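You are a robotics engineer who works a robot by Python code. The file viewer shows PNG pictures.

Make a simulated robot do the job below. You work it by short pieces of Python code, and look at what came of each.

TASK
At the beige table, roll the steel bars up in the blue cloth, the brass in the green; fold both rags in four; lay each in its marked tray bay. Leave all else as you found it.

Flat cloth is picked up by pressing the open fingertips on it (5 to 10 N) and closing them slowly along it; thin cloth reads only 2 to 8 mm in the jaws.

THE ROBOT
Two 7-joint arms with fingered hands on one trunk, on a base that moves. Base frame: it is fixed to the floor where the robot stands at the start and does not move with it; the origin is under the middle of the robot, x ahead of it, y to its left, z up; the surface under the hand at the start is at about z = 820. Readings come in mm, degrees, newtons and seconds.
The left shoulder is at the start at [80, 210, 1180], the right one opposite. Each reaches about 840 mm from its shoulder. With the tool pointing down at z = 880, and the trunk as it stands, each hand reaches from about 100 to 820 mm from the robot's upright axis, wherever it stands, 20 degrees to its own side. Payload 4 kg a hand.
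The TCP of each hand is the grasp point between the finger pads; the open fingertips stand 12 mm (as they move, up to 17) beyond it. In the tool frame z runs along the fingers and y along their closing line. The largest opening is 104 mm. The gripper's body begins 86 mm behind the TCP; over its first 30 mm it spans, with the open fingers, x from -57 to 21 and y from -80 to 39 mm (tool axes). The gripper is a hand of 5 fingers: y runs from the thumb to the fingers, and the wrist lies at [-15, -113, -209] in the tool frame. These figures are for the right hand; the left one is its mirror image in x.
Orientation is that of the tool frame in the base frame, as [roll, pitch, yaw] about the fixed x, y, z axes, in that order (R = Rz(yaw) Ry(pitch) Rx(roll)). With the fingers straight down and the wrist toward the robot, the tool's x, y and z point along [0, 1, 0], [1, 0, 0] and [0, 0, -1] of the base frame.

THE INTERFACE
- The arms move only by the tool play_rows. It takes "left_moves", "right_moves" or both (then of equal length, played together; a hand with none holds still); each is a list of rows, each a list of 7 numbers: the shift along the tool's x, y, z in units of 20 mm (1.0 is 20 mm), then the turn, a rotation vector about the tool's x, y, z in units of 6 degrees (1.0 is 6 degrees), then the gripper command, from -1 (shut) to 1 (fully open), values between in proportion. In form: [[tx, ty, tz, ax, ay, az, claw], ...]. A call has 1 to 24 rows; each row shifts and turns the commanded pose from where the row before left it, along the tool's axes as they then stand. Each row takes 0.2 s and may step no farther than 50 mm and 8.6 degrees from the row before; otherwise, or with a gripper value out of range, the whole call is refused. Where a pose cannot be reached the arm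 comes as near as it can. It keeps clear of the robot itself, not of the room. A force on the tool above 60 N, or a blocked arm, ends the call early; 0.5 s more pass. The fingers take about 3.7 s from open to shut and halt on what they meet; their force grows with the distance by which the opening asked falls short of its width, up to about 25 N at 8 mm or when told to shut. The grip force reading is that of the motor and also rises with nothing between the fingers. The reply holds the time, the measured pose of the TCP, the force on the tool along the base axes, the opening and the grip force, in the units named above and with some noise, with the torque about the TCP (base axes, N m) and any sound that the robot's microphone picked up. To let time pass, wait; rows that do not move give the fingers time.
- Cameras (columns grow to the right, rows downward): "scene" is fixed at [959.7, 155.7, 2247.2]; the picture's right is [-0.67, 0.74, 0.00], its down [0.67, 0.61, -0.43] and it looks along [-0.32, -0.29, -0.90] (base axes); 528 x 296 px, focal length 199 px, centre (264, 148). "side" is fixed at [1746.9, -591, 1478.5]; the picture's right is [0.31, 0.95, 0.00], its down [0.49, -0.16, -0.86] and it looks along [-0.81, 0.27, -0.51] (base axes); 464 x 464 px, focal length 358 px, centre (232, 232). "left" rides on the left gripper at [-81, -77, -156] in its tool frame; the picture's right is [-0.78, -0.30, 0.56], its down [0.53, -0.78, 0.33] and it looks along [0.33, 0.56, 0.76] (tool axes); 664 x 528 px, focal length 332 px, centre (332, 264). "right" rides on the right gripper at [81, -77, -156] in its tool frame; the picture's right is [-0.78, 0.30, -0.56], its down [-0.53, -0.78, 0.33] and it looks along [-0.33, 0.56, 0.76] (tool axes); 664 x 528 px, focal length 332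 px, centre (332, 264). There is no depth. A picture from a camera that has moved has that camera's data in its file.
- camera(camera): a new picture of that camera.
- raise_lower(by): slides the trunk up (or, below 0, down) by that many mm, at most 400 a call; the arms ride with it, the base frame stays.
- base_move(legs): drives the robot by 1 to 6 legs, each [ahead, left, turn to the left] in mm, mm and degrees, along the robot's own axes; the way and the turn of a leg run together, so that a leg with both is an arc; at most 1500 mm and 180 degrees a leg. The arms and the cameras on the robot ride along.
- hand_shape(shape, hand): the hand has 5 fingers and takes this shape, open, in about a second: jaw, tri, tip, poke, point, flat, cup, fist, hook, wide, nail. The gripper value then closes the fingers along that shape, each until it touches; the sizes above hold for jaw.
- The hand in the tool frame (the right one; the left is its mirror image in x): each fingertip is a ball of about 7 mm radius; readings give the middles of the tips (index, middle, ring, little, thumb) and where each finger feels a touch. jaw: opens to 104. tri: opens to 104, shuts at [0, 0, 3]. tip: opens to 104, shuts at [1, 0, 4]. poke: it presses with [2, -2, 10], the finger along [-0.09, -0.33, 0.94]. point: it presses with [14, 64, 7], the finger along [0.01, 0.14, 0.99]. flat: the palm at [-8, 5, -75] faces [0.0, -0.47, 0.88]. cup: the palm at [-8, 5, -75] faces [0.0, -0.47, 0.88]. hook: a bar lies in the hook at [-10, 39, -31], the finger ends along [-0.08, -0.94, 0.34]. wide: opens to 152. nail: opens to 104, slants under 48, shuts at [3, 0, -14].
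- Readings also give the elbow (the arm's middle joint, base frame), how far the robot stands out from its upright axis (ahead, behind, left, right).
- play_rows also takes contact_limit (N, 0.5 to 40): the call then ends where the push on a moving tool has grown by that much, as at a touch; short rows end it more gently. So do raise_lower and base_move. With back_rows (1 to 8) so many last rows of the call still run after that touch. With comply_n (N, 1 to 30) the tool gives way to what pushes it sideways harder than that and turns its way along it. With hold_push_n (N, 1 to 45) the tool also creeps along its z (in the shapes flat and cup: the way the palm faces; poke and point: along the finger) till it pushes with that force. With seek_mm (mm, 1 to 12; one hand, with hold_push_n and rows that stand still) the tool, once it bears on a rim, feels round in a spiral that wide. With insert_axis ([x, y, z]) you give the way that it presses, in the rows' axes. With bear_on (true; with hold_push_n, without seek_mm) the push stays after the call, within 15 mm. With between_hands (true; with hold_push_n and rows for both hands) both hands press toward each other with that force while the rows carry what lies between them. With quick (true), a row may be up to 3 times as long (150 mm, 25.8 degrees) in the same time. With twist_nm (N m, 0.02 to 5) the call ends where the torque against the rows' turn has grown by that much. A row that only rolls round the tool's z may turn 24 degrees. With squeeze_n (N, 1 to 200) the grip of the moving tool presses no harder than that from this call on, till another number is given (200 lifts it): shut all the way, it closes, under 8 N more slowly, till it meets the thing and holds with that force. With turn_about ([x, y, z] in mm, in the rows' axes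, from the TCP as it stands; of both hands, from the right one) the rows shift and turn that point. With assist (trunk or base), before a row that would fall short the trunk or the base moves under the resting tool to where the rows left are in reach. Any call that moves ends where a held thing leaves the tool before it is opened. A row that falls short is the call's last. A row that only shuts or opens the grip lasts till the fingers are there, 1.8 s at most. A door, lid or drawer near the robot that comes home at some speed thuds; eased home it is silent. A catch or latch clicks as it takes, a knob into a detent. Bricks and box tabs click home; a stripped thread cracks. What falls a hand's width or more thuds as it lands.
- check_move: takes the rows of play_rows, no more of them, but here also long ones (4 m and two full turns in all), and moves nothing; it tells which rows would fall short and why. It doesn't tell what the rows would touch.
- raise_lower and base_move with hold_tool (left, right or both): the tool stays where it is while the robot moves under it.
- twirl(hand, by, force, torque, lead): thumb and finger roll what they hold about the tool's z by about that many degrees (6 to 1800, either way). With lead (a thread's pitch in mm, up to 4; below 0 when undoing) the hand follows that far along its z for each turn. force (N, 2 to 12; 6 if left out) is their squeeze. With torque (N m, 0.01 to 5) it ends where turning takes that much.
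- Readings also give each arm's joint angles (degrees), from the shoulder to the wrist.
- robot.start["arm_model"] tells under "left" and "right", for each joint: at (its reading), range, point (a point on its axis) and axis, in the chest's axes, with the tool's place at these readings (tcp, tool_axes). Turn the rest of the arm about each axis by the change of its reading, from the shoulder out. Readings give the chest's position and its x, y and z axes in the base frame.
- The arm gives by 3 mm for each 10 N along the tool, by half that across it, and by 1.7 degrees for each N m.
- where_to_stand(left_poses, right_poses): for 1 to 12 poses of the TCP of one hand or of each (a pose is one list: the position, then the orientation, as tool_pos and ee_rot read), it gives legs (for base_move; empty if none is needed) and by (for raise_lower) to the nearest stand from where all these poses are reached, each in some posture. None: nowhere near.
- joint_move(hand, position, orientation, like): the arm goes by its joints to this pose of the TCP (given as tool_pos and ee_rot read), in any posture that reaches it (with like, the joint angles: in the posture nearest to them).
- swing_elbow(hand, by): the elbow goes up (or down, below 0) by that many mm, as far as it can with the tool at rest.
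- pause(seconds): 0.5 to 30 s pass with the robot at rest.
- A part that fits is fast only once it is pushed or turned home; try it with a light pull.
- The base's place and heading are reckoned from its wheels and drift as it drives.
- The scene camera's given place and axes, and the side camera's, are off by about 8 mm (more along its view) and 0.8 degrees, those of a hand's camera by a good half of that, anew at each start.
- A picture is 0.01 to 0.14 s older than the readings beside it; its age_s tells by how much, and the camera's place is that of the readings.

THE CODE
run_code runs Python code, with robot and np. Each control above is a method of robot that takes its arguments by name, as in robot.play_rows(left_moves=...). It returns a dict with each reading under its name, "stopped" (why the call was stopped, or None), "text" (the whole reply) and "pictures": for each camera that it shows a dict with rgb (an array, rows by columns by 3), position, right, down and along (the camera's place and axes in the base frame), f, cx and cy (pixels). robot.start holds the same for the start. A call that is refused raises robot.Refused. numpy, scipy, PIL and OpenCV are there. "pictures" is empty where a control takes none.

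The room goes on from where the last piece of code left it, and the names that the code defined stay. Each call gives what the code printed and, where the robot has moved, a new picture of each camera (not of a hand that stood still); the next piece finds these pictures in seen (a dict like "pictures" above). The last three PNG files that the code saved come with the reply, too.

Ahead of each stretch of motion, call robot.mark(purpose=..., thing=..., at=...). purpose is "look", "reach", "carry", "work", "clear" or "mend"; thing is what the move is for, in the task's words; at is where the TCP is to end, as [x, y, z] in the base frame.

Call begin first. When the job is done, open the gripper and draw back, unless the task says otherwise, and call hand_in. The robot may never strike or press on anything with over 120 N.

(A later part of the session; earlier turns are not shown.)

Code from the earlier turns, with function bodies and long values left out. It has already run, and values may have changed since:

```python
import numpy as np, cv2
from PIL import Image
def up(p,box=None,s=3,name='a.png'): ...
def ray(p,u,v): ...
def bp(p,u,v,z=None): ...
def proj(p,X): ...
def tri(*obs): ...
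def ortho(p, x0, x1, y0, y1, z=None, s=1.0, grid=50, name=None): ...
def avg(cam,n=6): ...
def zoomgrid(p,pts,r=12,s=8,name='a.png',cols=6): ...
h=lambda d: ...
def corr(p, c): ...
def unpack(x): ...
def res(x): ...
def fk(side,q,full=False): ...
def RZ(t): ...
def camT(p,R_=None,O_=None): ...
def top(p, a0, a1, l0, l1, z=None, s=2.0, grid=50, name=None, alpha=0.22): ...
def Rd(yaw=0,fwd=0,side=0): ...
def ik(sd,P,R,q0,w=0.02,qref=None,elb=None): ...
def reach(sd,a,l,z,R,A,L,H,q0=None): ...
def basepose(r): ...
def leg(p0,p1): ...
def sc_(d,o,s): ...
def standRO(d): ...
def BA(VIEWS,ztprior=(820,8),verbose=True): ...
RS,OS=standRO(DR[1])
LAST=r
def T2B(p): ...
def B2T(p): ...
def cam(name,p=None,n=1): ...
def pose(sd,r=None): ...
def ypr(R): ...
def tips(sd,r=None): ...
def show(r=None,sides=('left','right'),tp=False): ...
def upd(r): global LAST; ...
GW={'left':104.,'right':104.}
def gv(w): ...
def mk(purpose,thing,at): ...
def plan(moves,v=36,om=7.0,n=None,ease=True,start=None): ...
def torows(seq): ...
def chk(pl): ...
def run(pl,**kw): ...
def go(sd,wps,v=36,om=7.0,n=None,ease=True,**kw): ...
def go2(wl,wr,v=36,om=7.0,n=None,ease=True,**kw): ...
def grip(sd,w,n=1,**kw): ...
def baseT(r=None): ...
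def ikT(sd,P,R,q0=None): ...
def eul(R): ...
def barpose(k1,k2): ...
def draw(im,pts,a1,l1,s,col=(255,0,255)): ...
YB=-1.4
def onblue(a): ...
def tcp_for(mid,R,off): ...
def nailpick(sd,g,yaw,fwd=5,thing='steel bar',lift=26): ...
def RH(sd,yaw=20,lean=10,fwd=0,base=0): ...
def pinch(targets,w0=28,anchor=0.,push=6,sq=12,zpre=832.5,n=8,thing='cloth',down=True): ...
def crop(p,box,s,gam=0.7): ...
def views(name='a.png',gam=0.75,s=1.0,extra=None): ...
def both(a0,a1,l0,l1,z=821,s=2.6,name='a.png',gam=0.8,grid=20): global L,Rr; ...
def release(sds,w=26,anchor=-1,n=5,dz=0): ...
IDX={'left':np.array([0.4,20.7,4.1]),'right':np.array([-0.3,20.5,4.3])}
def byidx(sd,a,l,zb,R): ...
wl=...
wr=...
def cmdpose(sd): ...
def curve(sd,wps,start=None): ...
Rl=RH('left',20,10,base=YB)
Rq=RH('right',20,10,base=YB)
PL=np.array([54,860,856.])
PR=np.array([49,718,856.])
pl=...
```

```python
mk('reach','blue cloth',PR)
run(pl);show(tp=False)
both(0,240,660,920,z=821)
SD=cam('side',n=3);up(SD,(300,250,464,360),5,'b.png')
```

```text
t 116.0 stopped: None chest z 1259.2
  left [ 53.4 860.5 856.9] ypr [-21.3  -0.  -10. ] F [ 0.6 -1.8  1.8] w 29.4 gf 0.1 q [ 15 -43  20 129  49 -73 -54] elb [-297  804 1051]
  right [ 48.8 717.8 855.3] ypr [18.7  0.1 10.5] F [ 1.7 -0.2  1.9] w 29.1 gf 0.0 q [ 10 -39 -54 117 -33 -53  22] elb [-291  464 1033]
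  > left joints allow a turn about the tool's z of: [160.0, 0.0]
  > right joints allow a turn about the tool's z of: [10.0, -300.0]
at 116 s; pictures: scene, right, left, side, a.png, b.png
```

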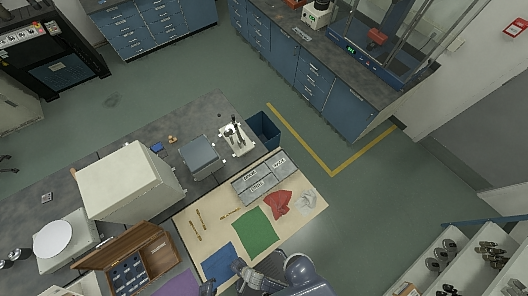

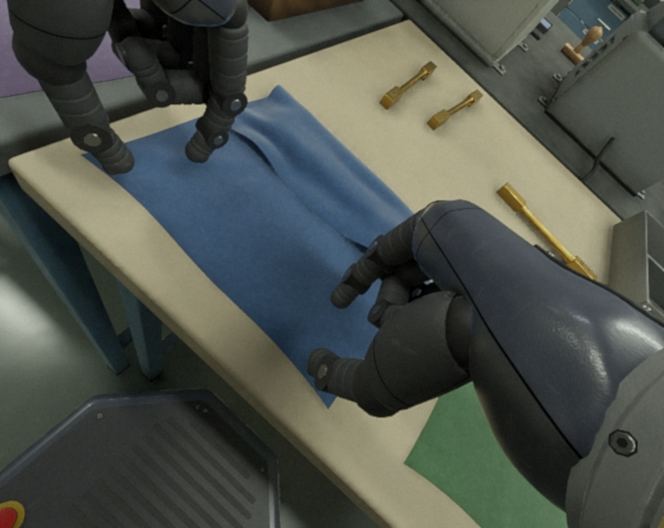

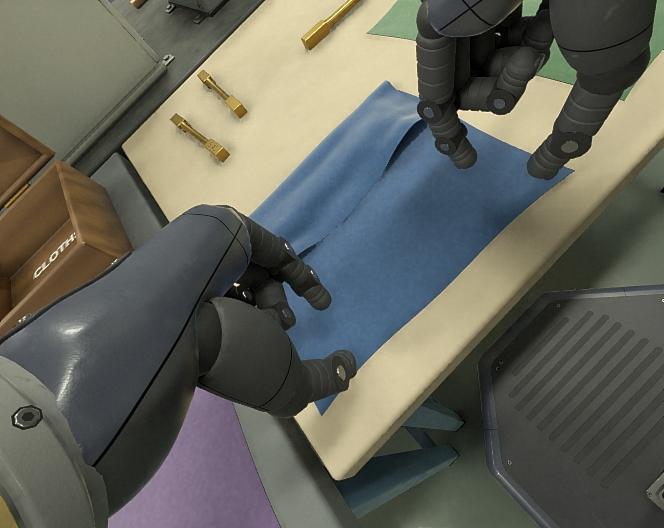

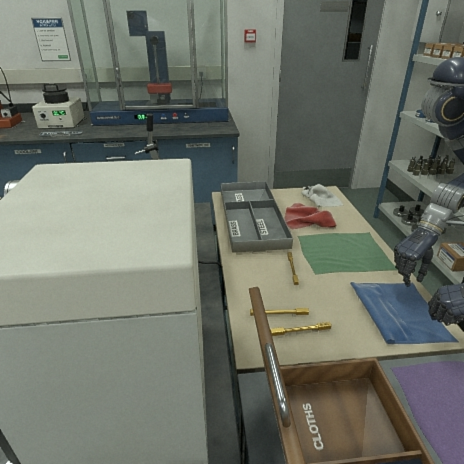

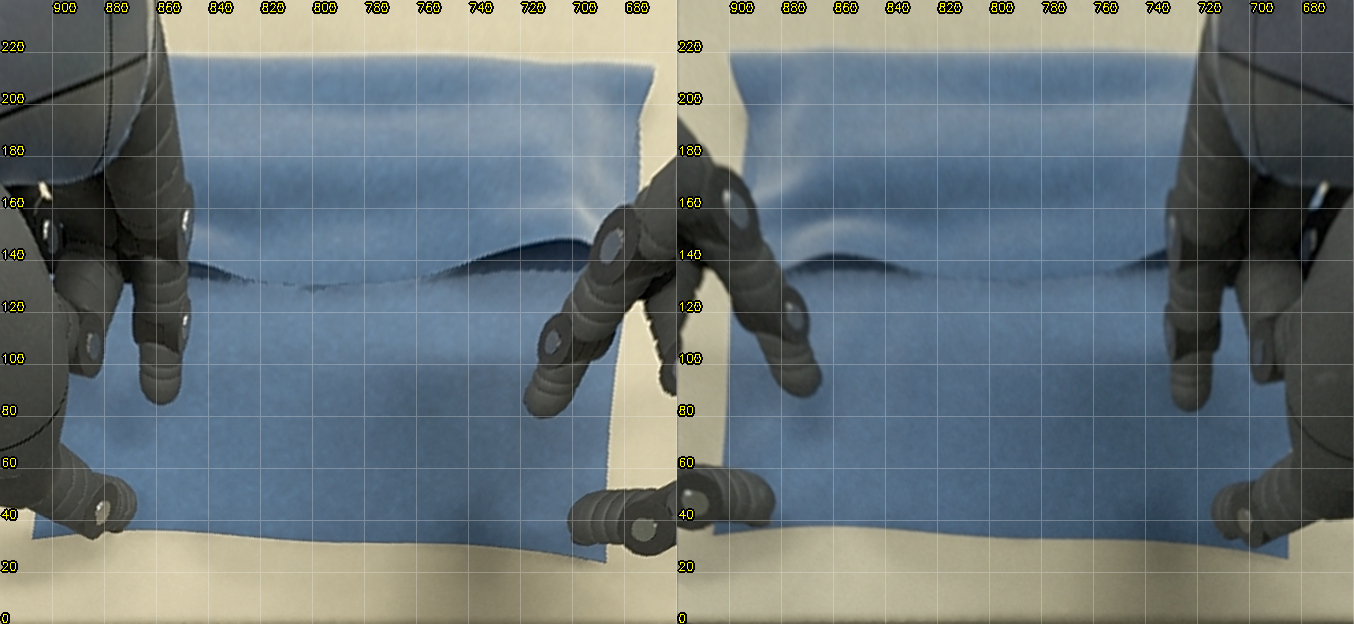

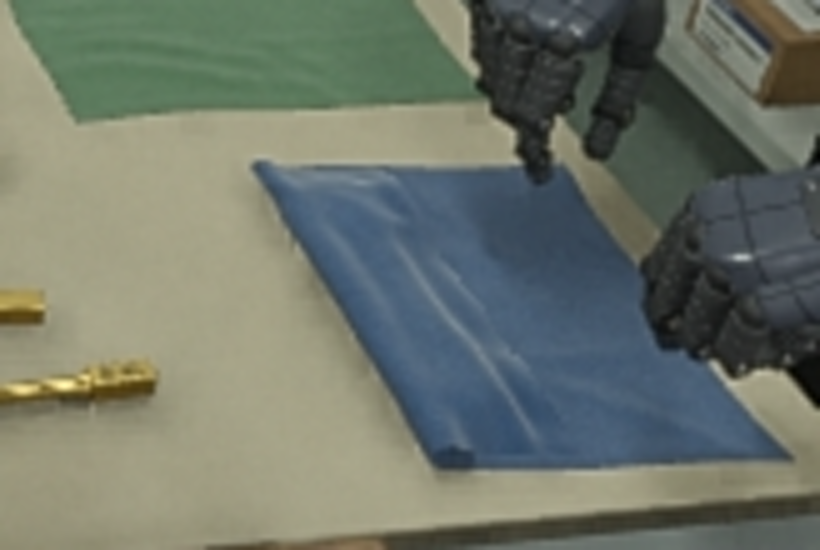

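```python
Rl=RH('left',20,10,fwd=3,base=YB);Rq=RH('right',20,10,fwd=3,base=YB)
pinch({'left':([57.5,861.],Rl),'right':([50.5,717.],Rq)},anchor=-1,thing='blue cloth')
L=cam('left',n=2);Rr=cam('right',n=2)
Image.fromarray(np.hstack([crop(L,(440,70,640,220),3),crop(Rr,(30,70,230,220),3)])).save('a.png')
```

```text
t 120.6 stopped: None chest z 1259.3
  left [ 70.7 855.  832.9] ypr [-21.3   2.8 -10.1] F [-1.7 -2.8  7.2] w 0.0 gf 0.0 q [ 15 -41  17 123  50 -67 -57] elb [-290  807 1044]
    tips [[-1.0, 7.1, 5.2], [9.1, -2.5, -46.6], [24.6, -6.7, -55.3], [35.0, -7.9, -62.1], [0.1, -4.2, 4.3]] low 1.3
  right [ 64.4 723.  830.5] ypr [18.8  3.  10. ] F [-0.7 -0.4  6.4] w 6.1 gf 12.0 q [ 10 -36 -52 111 -33 -46  24] elb [-282  462 1026]
    tips [[1.0, 4.8, 3.2], [-8.6, -3.5, -59.2], [-24.7, -4.0, -65.9], [-37.5, -6.5, -69.8], [1.0, -4.8, 0.7]] low 0.8
  > left_mean force: [-2.01, 1.46, 5.0]
  > right_mean force: [-0.11, 0.52, 5.17]
  > left joints allow a turn about the tool's z of: [160.0, 0.0]
  > right joints allow a turn about the tool's z of: [10.0, -310.0]
at 121 s; pictures: scene, right, left, side, a.png
```

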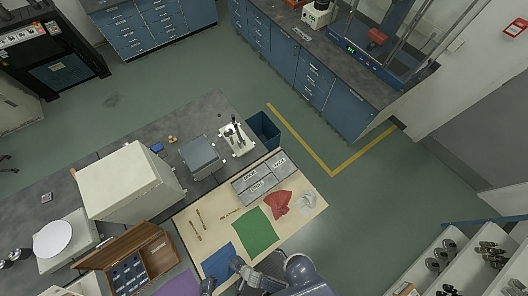

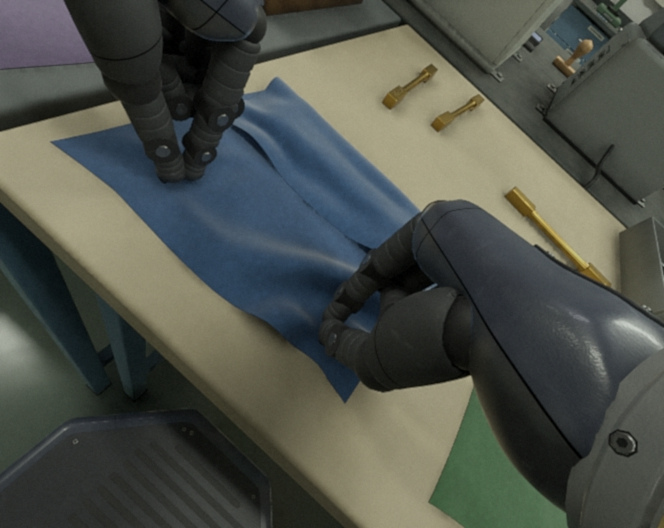

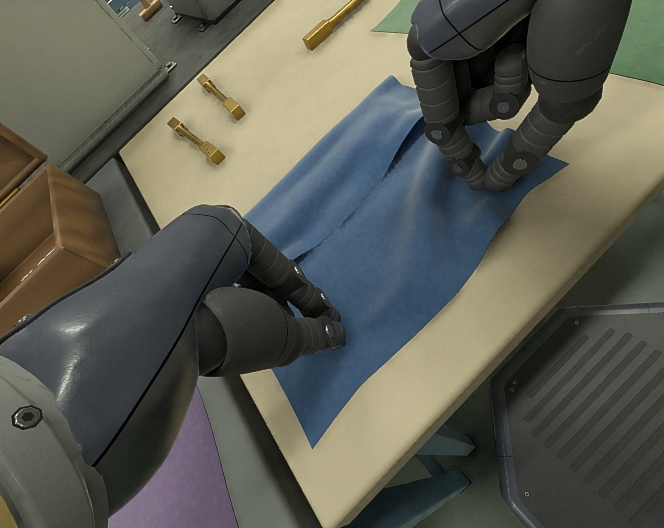

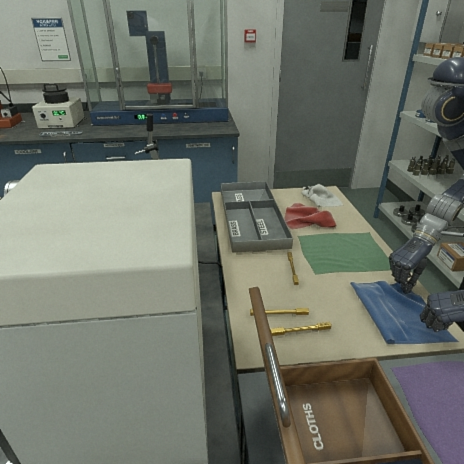

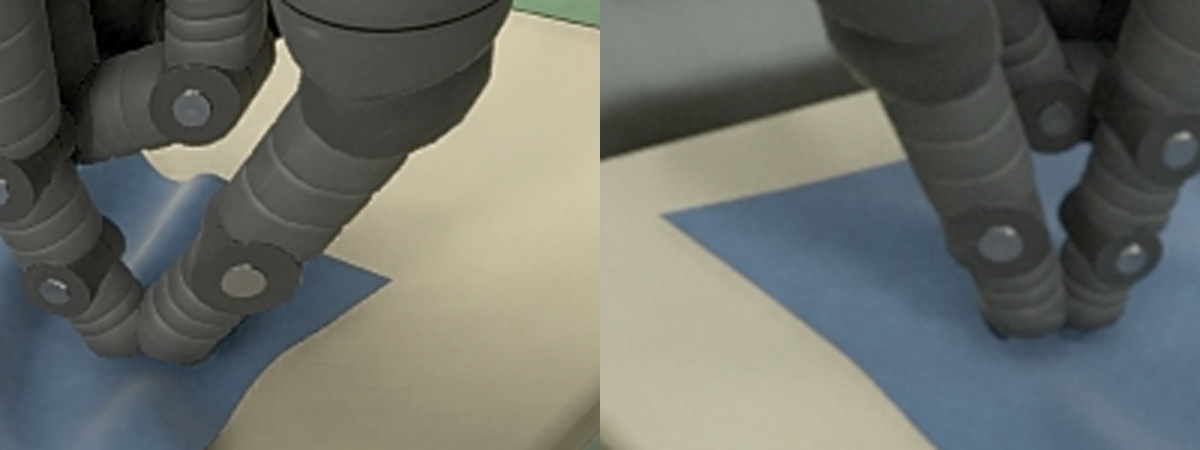

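```python
mk('mend','blue cloth',[58,861,832])
pl_,_=cmdpose('left');pr_,Rq_=cmdpose('right')
go2([(pl_+[-2,1,7],Rl,30),(np.array([60,860.5,836.]),Rl,30)],[(pr_+[0,0,6],None,0),pr_+[1,0,12]],n=7);show(tp=True)
L=cam('left',n=2);Rr=cam('right',n=2)
Image.fromarray(np.hstack([crop(L,(440,70,640,220),3),crop(Rr,(30,70,230,220),3)])).save('a.png')
```

```text
t 122.3 stopped: stopped in row 5 (right hand): the held thing left the tool; the commanded pose is now the measured one chest z 1259.2
  left [ 65.1 857.7 837.8] ypr [-21.3   3.1 -10.2] F [ 1.6 -1.7  2. ] w 28.5 gf 0.0 q [ 15 -42  19 124  52 -68 -58] elb [-295  805 1049]
    tips [[-0.3, 21.4, 3.8], [9.1, -2.5, -46.6], [24.7, -6.2, -55.9], [35.0, -7.9, -62.1], [0.5, -22.7, 2.9]] low 6.6
  right [ 64.8 723.3 836.8] ypr [18.8  2.8  9.8] F [ 0.3  0.4 -0.1] w 0.0 gf 2.6 q [ 10 -36 -53 112 -34 -48  23] elb [-282  462 1025]
    tips [[1.4, 7.7, 5.1], [-9.1, -4.0, -48.2], [-24.9, -7.0, -57.2], [-35.7, -7.8, -62.6], [0.3, -6.5, 2.8]] low 5.4
  > left joints allow a turn about the tool's z of: [170.0, 0.0]
  > right joints allow a turn about the tool's z of: [10.0, -300.0]
  > stopped in row 5 (right hand): the held thing left the tool; the commanded pose is now the measured one
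at 122 s; pictures: scene, right, left, side, a.png
```

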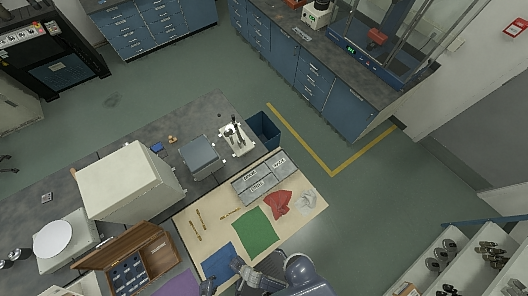

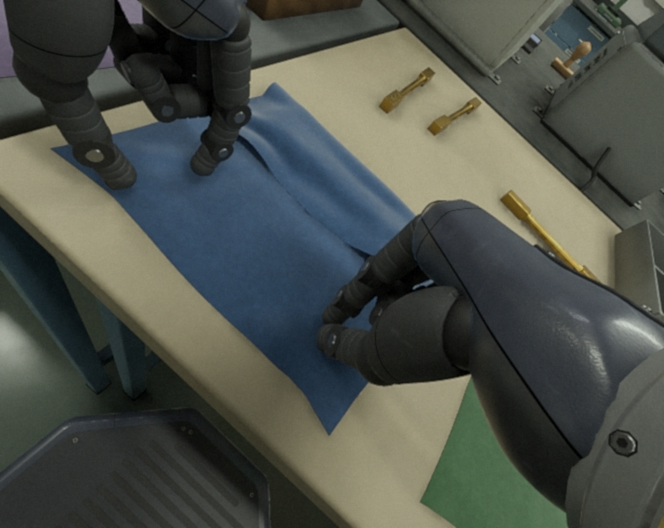

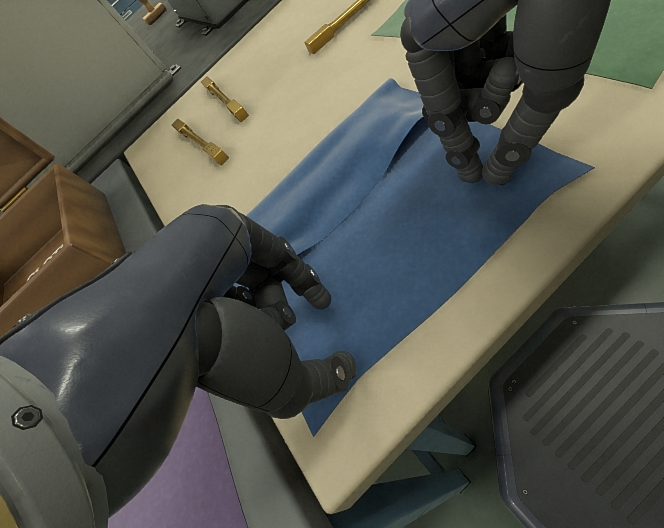

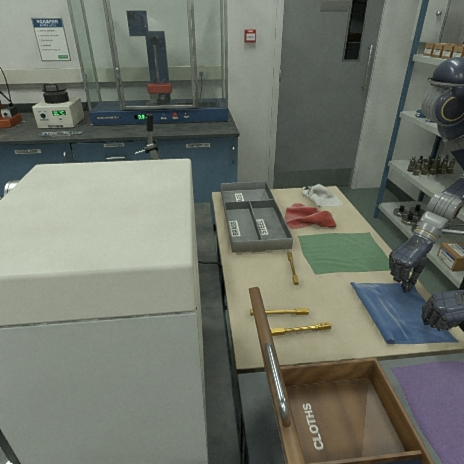

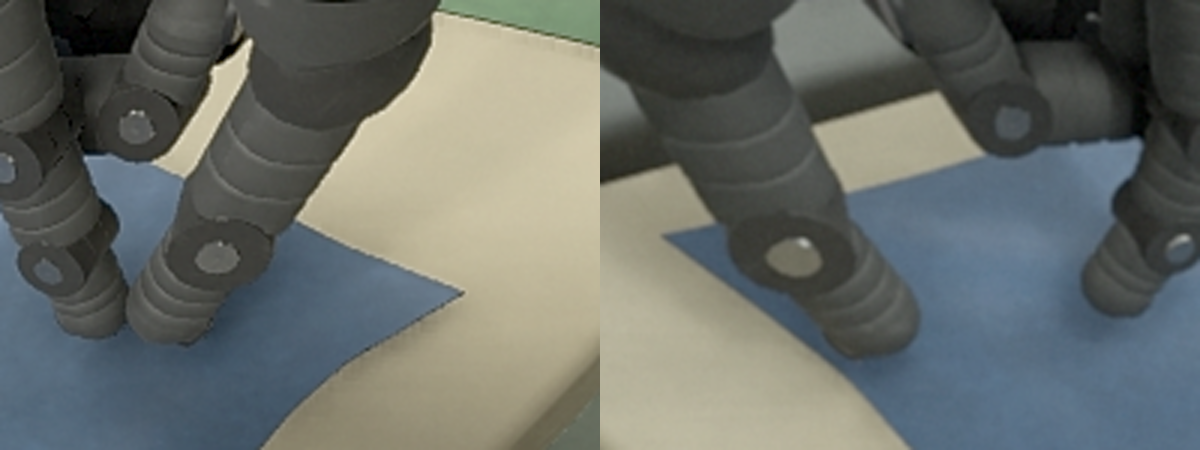

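```python
L=cam('left');Rr=cam('right');both(0,160,660,920,z=821,name='b.png')
Rl=RH('left',20,10,fwd=1.5,base=YB);Rq=RH('right',20,10,fwd=1.5,base=YB)
mk('mend','blue cloth',[64,861,830])
PL=np.array([64.5,860.,832.5]);PR=np.array([57.,718.5,832.5])
pl=plan({'left':[(PL+[0,0,4],Rl,36),PL],'right':[(PR+[3,2,5],Rq,36),PR]},n=8)
for sd in pl: pl[sd]=[pl[sd][0]]+[(p,R,36) for p,R,w in pl[sd][1:]]
run(pl)
grip(['left','right'],36,n=7,hold_push_n=9);show(tp=True)
print(tips('left')[[0,4]].round(1),tips('right')[[0,4]].round(1))
both(0,160,660,920,z=821)
```

```text
t 126.7 stopped: None chest z 1259.3
  left [ 65.1 859.8 833.2] ypr [-21.3   1.4  -9.7] F [0.9 0.2 8.9] w 35.8 gf 0.0 q [ 14 -41  18 124  49 -68 -56] elb [-292  808 1045]
    tips [[-0.2, 24.8, 3.8], [9.1, -2.5, -46.6], [24.7, -6.2, -55.9], [35.0, -7.9, -62.1], [0.2, -25.4, 2.8]] low 2.8
  right [ 56.5 718.8 832.8] ypr [18.7  1.2 10.1] F [ 1.2 -1.  10.9] w 33.9 gf 0.0 q [  9 -37 -52 113 -33 -49  23] elb [-285  461 1028]
    tips [[-0.4, 25.7, 4.6], [-9.0, -4.3, -46.9], [-25.6, -6.6, -56.6], [-36.3, -8.9, -61.7], [-0.3, -26.1, 3.4]] low 1.7
  > left_mean force: [0.41, -0.08, 8.98]
  > left_touch: [-, -, -, -, [6.4, -28.5, 12.0]]
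  > right_mean force: [-1.28, -1.3, 8.86]
  > right_touch: [-, -, -, -, [-6.0, -28.2, 11.3]]
  > left joints allow a turn about the tool's z of: [160.0, 0.0]
  > right joints allow a turn about the tool's z of: [10.0, -310.0]
[[ 88.  850.  830.1]
 [ 41.4 868.8 829.8]] [[ 80.8 727.5 828.7]
 [ 31.7 710.8 828.9]]
at 127 s; pictures: scene, right, left, side, b.png, a.png
```

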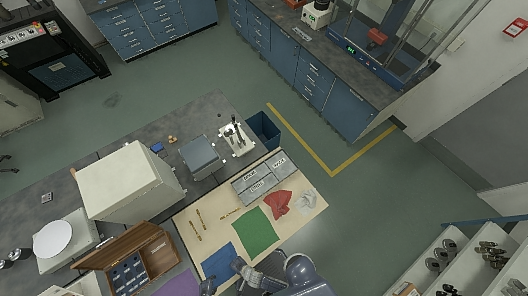

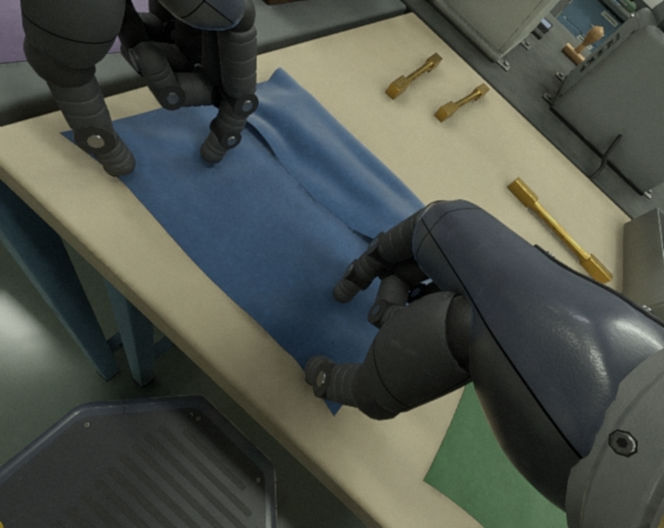

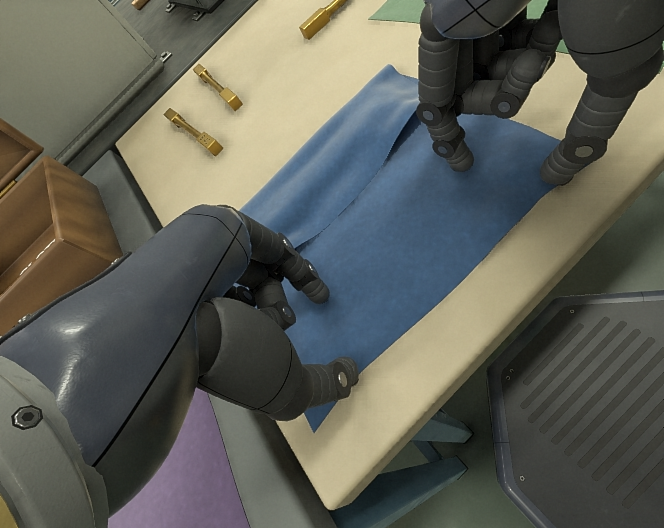

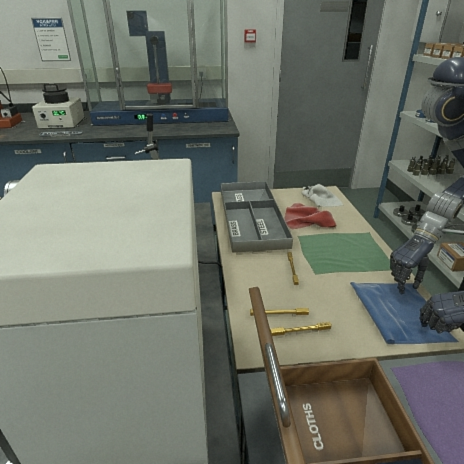

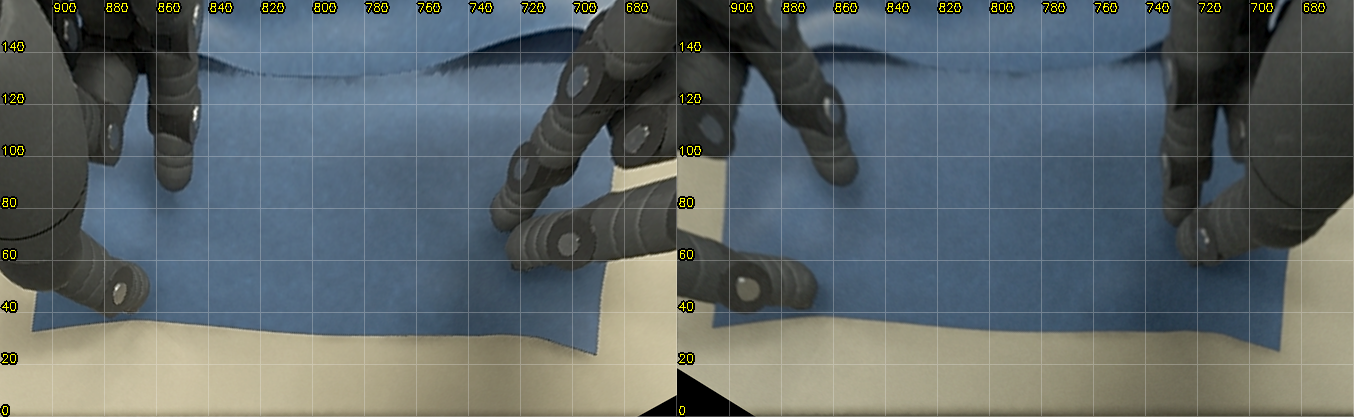

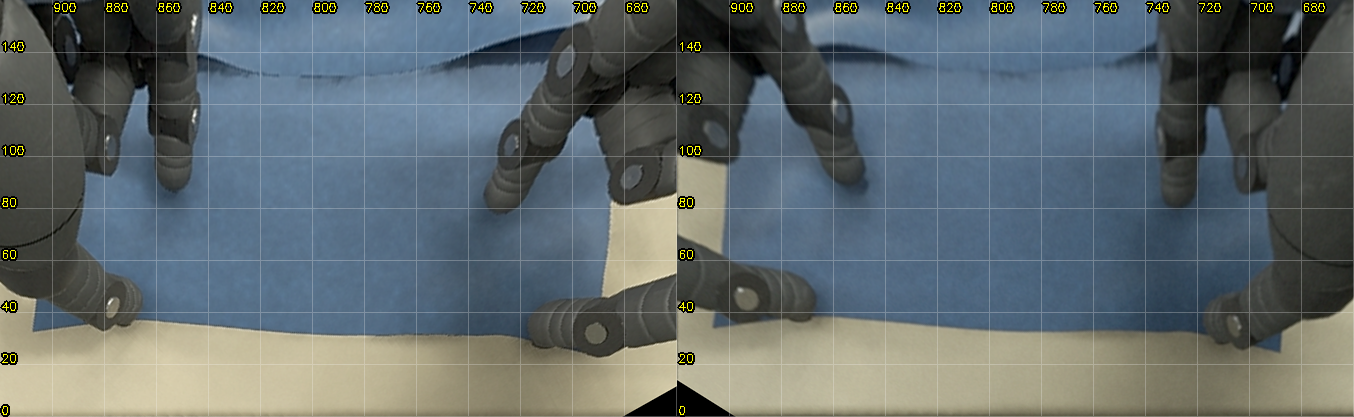

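```python
Rl=RH('left',35,0,base=YB);Rq=RH('right',35,0,base=YB)
PL=np.array([62,863.,832.]);PR=np.array([55.5,718.5,832.])
pl=plan({'left':[(PL+[1,-1,7],RH('left',28,5,base=YB),36),(PL+[0,0,4],Rl),PL],'right':[(PR+[0,0,7],RH('right',28,5,base=YB),36),(PR+[0,0,4],Rq),PR]},v=6,om=5)
run(pl);show()
grip(['left','right'],36,n=6,hold_push_n=9);show(tp=True)
print(tips('left')[[0,4]].round(1),tips('right')[[0,4]].round(1))
```

```text
t 128.3 stopped: None chest z 1259.2
  left [ 62.1 862.8 832.4] ypr [-36.4   0.2  -0.3] F [-0.   0.1  2.4] w 38.1 gf 6.8 q [  8 -42  19 125  47 -68 -68] elb [-298  829 1047]
  right [ 55.7 718.7 832.7] ypr [33.3  0.5 -0.2] F [2.2 0.4 2.5] w 33.6 gf 0.1 q [  6 -31 -55 112 -32 -56  12] elb [-257  445 1007]
  > left joints allow a turn about the tool's z of: [140.0, -10.0]
  > right joints allow a turn about the tool's z of: [20.0, -250.0]
t 129.2 stopped: stopped in row 2 (left hand): the held thing left the tool; the commanded pose is now the measured one chest z 1259.2
  left [ 63.  862.6 832.3] ypr [-36.4   0.3  -0.3] F [-1.3 -3.   3.9] w 33.6 gf 0.1 q [  8 -41  19 125  47 -68 -68] elb [-298  829 1047]
    tips [[0.5, 23.9, 3.8], [8.8, -3.5, -47.6], [24.8, -7.2, -56.7], [35.0, -7.9, -62.1], [-1.0, -23.9, 2.5]] low 1.6
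  right [ 55.8 719.1 832.6] ypr [33.3  0.4 -0.2] F [ 2.2 -1.3  2.3] w 37.8 gf 0.2 q [  6 -30 -55 112 -32 -56  12] elb [-256  447 1006]
    tips [[-0.3, 25.0, 4.7], [-9.0, -4.3, -46.9], [-25.6, -6.6, -56.6], [-36.3, -8.9, -61.7], [0.0, -26.7, 3.0]] low 1.1
  > left_mean force: [0.24, 0.63, 2.1]
  > left_touch: [[-3.0, 27.5, 11.9], -, -, -, -]
  > right_mean force: [-0.61, -1.76, 4.59]
  > left joints allow a turn about the tool's z of: [140.0, -10.0]
  > right joints allow a turn about the tool's z of: [20.0, -260.0]
  > stopped in row 2 (left hand): the held thing left the tool; the commanded pose is now the measured one
[[ 82.5 848.8 828.6]
 [ 43.2 875.9 829.7]] [[ 76.9 732.5 828.1]
 [ 33.5 704.4 829.4]]
at 129 s; pictures: scene, right, left, side
```

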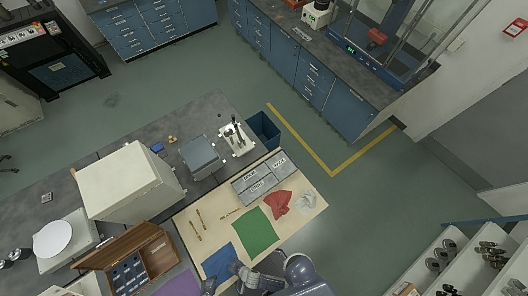

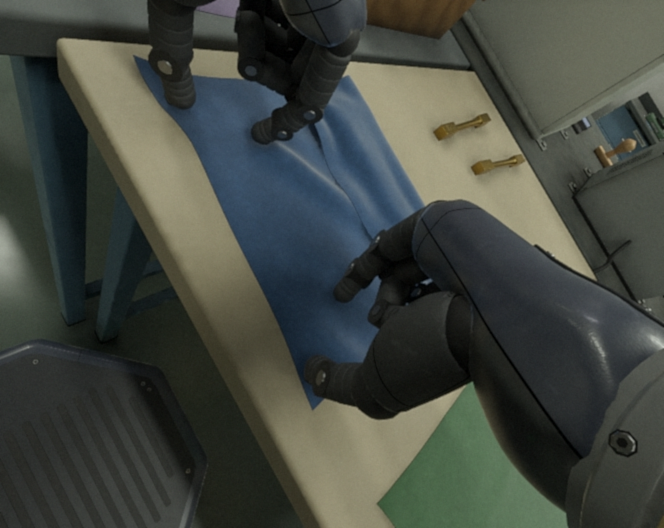

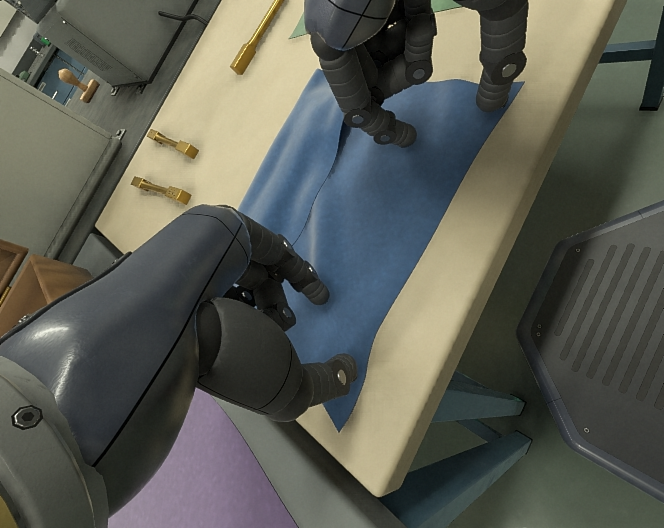

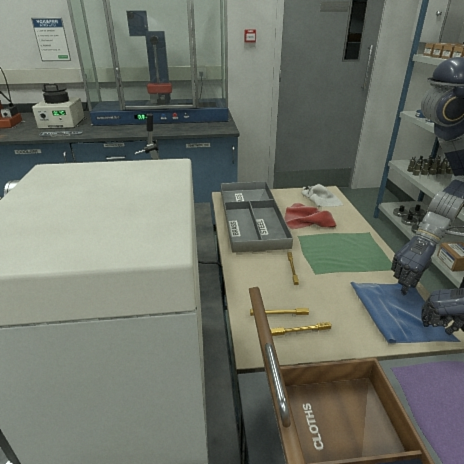

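```python
def pinch(sds,w0=36,anchor=0.,push=9,sq=12,n=10,settle=6,thing='cloth',purpose='work'):
    mk(purpose,thing,pose(sds[0])[0])
    rows={}
    for sd in sds:
        an=anchor[sd] if isinstance(anchor,dict) else anchor
        rw=[[0,0,0,0,0,0,gv(w0)]]*settle
        for k in range(1,n+1): rw.append([0,-an*(w0/2)/n/20,0,0,0,0,gv(w0*(1-k/n))])
        rw+=[[0,0,0,0,0,0,-1]]*2;rows[sd+'_moves']=rw
    upd(robot.play_rows(**rows,hold_push_n=push,squeeze_n=sq))
    for sd in sds: GW[sd]=0
    show(sides=sds,tp=True)
pinch(['left','right'],36,anchor=-0.4,thing='blue cloth',purpose='mend')
L=cam('left',n=2);Rr=cam('right',n=2)
Image.fromarray(np.hstack([crop(L,(360,30,560,180),3),crop(Rr,(110,30,310,180),3)])).save('a.png')
```

```text
t 135.9 stopped: None chest z 1259.3
  left [ 66.5 859.3 830.3] ypr [-36.3   0.2  -0.1] F [-2.   1.5 10.1] w 8.6 gf 12.3 q [  8 -41  18 124  45 -68 -66] elb [-295  831 1044]
    tips [[-1.8, 5.3, 2.1], [9.2, -2.4, -58.5], [25.4, -5.5, -65.8], [36.7, -5.7, -70.6], [-1.1, -5.3, 0.1]] low 1.2
  right [ 60.4 722.3 830.9] ypr [33.3  0.7 -0.1] F [-2.2 -1.4  9.5] w 9.3 gf 11.7 q [  7 -29 -56 111 -31 -56  12] elb [-250  448 1002]
    tips [[2.8, 7.9, 3.4], [-9.2, -2.4, -58.3], [-25.1, -3.4, -65.8], [-37.7, -5.1, -71.0], [0.3, -6.3, 0.7]] low 0.6
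  > left_mean force: [1.84, 1.64, 9.46]
  > left_touch: [-, -, -, -, [-3.5, -4.6, 6.3]]
  > right_mean force: [-0.97, 2.17, 9.47]
  > right_touch: [[4.7, 8.9, 10.4], -, -, -, [4.0, -8.3, 11.4]]
  > left joints allow a turn about the tool's z of: [70.0, -10.0]
  > right joints allow a turn about the tool's z of: [20.0, -250.0]
at 136 s; pictures: scene, right, left, side, a.png
```

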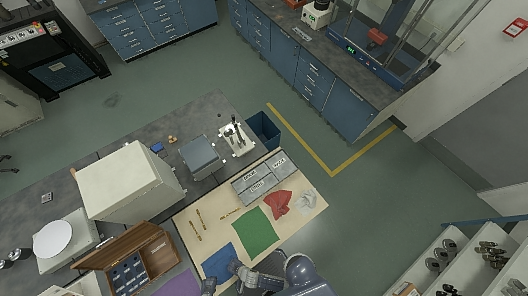

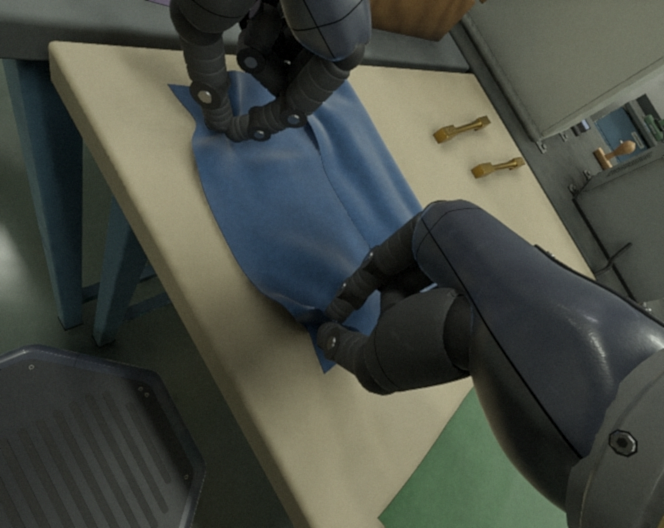

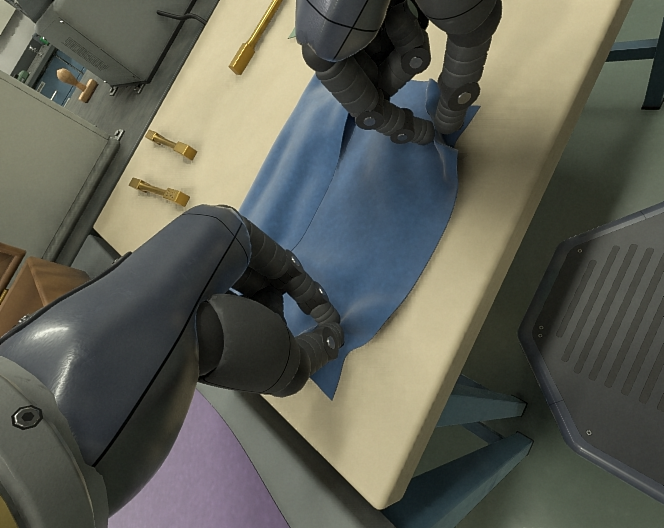

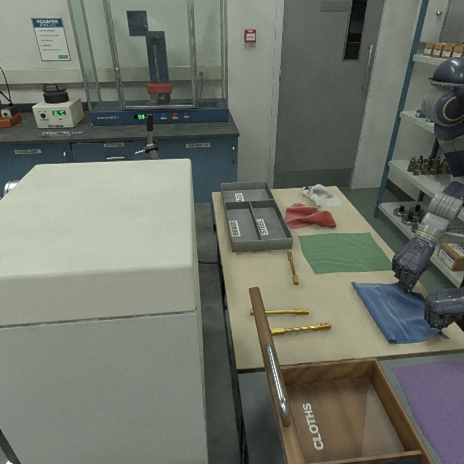

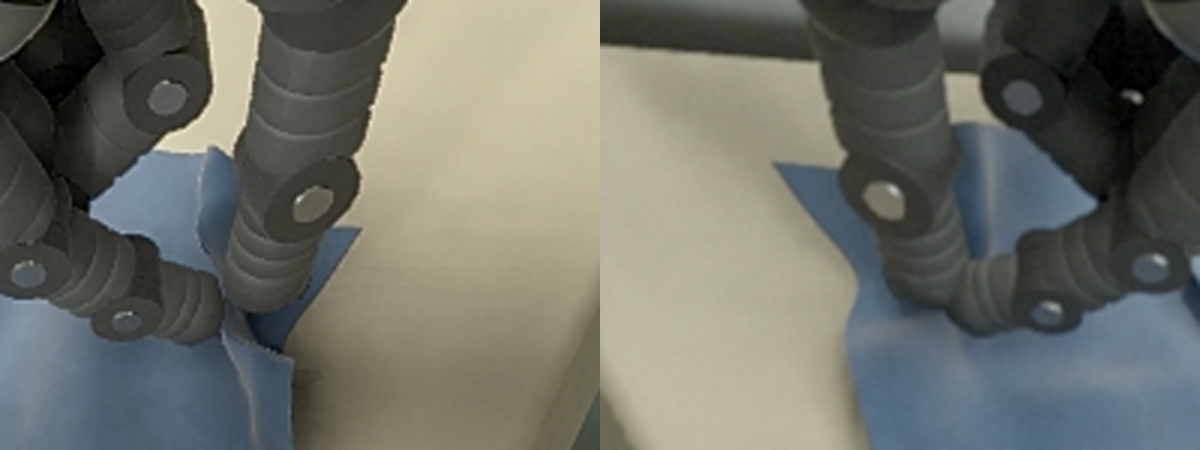

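```python
mk('mend','blue cloth',[68,862,831])
pl_,_=cmdpose('left');pr_,Rq_=cmdpose('right')
pl={'left':[(pl_,Rl,0),(np.array([66.5,859.5,833.]),Rl,50),(np.array([67,860,838.]),Rl,50)]+[(np.array([68,860.5,840.]),Rl,50)]*7,
    'right':[(pr_,Rq_,0)]+[(np.r_[pr_[:2],832.],Rq_,0)]*9}
run(pl);show(tp=True)
both(0,160,660,920,z=821)
```

```text
t 137.8 stopped: None chest z 1259.2
  left [ 69.  860.6 840.1] ypr [-36.4   0.2  -0.3] F [-0.6 -0.3 -1.8] w 50.9 gf 0.0 q [  8 -40  19 126  45 -70 -65] elb [-294  832 1042]
    tips [[0.6, 31.8, 3.9], [8.9, -3.9, -47.1], [26.3, -7.1, -55.3], [35.5, -7.9, -61.4], [0.0, -32.5, 2.6]] low 9.3
  right [ 62.  722.8 832. ] ypr [33.3  0.5 -0.2] F [ 0.5  0.9 -0.1] w 9.0 gf 11.9 q [  7 -29 -57 111 -31 -57  12] elb [-248  448 1002]
    tips [[2.8, 7.9, 3.4], [-9.2, -2.4, -58.3], [-25.1, -3.4, -65.8], [-37.7, -5.1, -71.0], [0.3, -6.3, 0.7]] low 1.7
  > left_mean force: [-0.27, 0.65, -1.79]
  > right_mean force: [0.76, -0.79, -0.24]
  > left joints allow a turn about the tool's z of: [130.0, -10.0]
  > right joints allow a turn about the tool's z of: [20.0, -250.0]
at 138 s; pictures: scene, left, side, a.png
```

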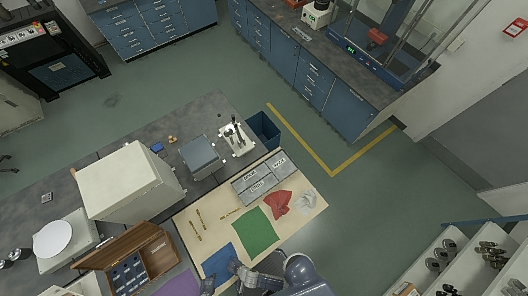

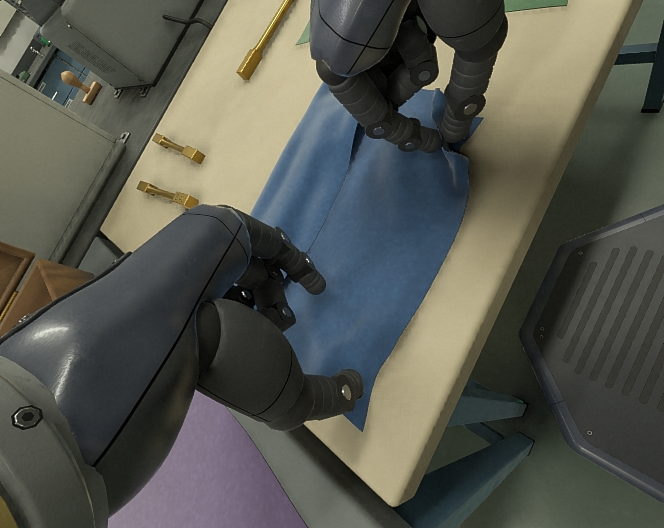

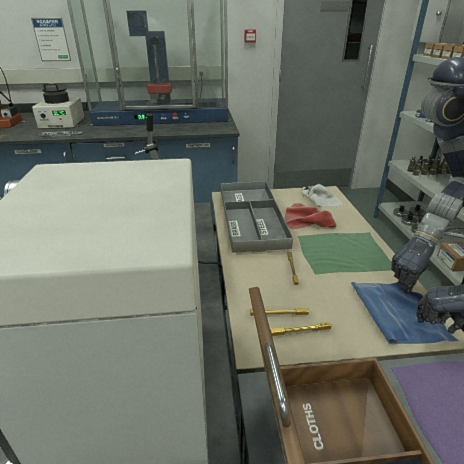

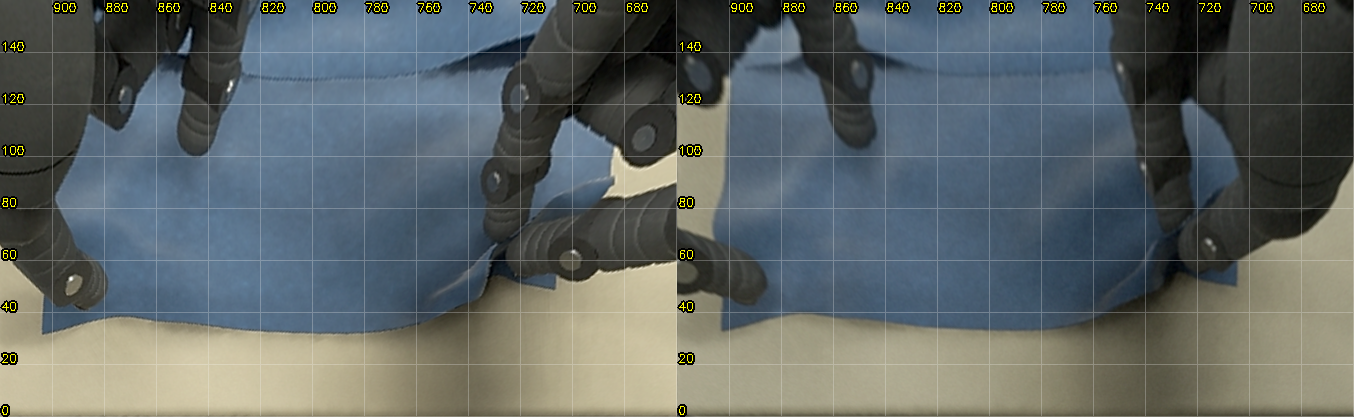

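```python
go('left',[(np.array([72,862.,832.5]),Rl,50)],n=3)
rw=[[0,0,0,0,0,0,gv(50)]]*6+[[0,0.035,0,0,0,0,gv(50-3.5*k)] for k in range(1,11)]
upd(robot.play_rows(left_moves=rw,hold_push_n=10,squeeze_n=12));GW['left']=15;show(sides=['left'],tp=True)
L=cam('left',n=2);Rr=cam('right',n=2)
Image.fromarray(np.hstack([crop(L,(240,260,440,410),3),crop(Rr,(110,30,310,180),3)])).save('a.png')
```

```text
t 145.7 stopped: None chest z 1259.3
  left [ 79.  856.2 831.8] ypr [-36.3   0.5   0.3] F [-1.7 -1.5 15.5] w 12.5 gf 0.0 q [  7 -38  17 124  44 -68 -64] elb [-288  834 1037]
    tips [[-1.8, 10.5, 4.1], [8.9, -3.8, -50.0], [25.4, -7.1, -56.4], [35.6, -8.0, -63.7], [0.3, -12.9, 2.0]] low 0.8
  > left_touch: [[-3.5, 13.3, 11.5], -, -, -, [-3.1, -15.3, 12.2]]
  > left joints allow a turn about the tool's z of: [70.0, -20.0]
at 146 s; pictures: scene, left, side, a.png
```

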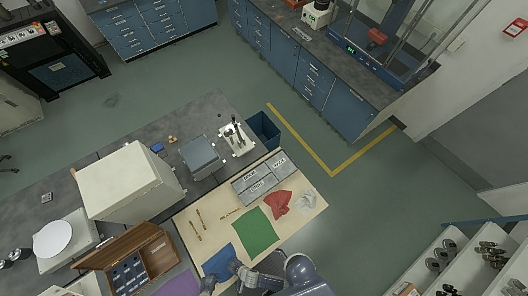

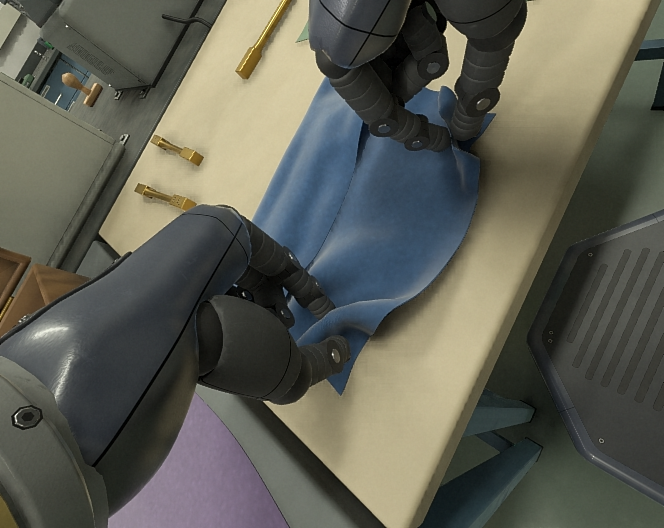

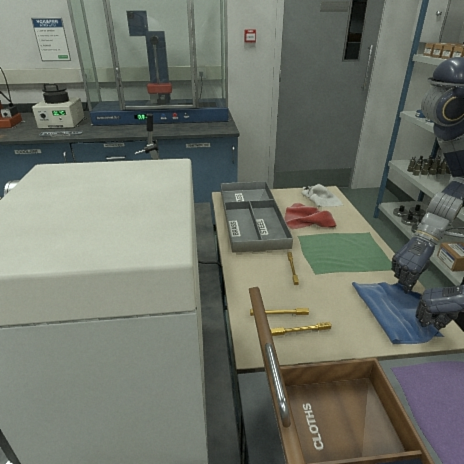

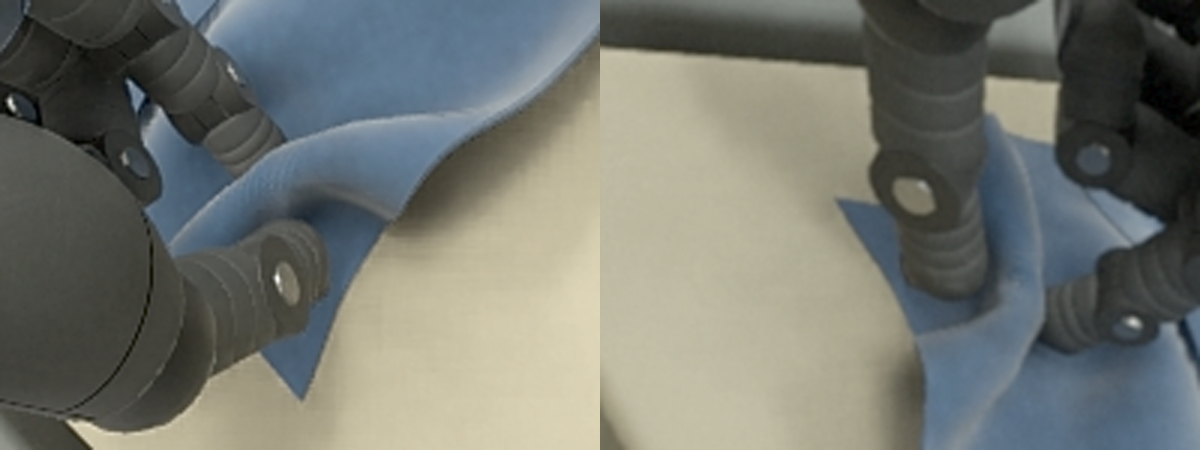

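```python
grip('left',0,n=2,hold_push_n=7,squeeze_n=12);show(sides=['left'],tp=True)
mk('work','blue cloth',[215,718,850])
pl_,Rl_=cmdpose('left');pr_,Rq_=cmdpose('right')
go2([(pl_+[3,1,14],None,0),([110,861,868],RH('left',28,0,base=YB))],[(pr_+[3,-1,18],None,0),([100,717,880],RH('right',28,0,base=YB))],v=13);show(tp=True)
both(40,240,660,920,z=836)
SD=cam('side',n=3);up(SD,(300,250,464,360),5,'b.png')
```

```text
t 147.8 stopped: None chest z 1259.2
  left [ 78.6 856.5 832.8] ypr [-36.4   0.1   0.1] F [ 1.5 -0.6  6.4] w 0.0 gf 12.2 q [  7 -38  17 125  43 -68 -64] elb [-288  835 1036]
    tips [[-0.6, 6.5, 4.8], [8.3, -4.1, -54.9], [23.7, -7.5, -62.6], [35.1, -6.8, -68.0], [-0.2, -8.7, 4.2]] low 1.0
  > left_mean force: [-0.74, -1.11, 6.83]
  > left_touch: [-, -, -, -, [-3.3, -11.9, 12.9]]
  > right_mean force: [0.14, -1.13, -0.33]
  > left joints allow a turn about the tool's z of: [70.0, -20.0]
t 149.7 stopped: None chest z 1259.2
  left [110.1 862.1 867.8] ypr [-29.3  -0.   -0.1] F [-2.5 -0.7  1.7] w 0.0 gf 11.8 q [  8 -32  15 129  36 -74 -50] elb [-260  836 1014]
    tips [[-0.6, 6.5, 4.8], [9.2, -2.3, -58.9], [25.2, -4.7, -65.1], [37.3, -5.2, -71.0], [-0.2, -8.7, 4.2]] low 36.0
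  right [100.9 717.  879.8] ypr [26.6 -0.2 -0.1] F [1.2 0.1 1.1] w 9.0 gf 11.5 q [ 21 -21 -72 115 -31 -72  16] elb [-204  468  981]
    tips [[2.8, 7.9, 3.4], [-9.2, -2.4, -58.3], [-25.1, -3.4, -65.8], [-37.7, -5.1, -71.0], [0.3, -6.3, 0.7]] low 49.4
  > left joints allow a turn about the tool's z of: [50.0, -20.0]
  > right joints allow a turn about the tool's z of: [20.0, -250.0]
at 150 s; pictures: scene, right, left, side, a.png, b.png
```

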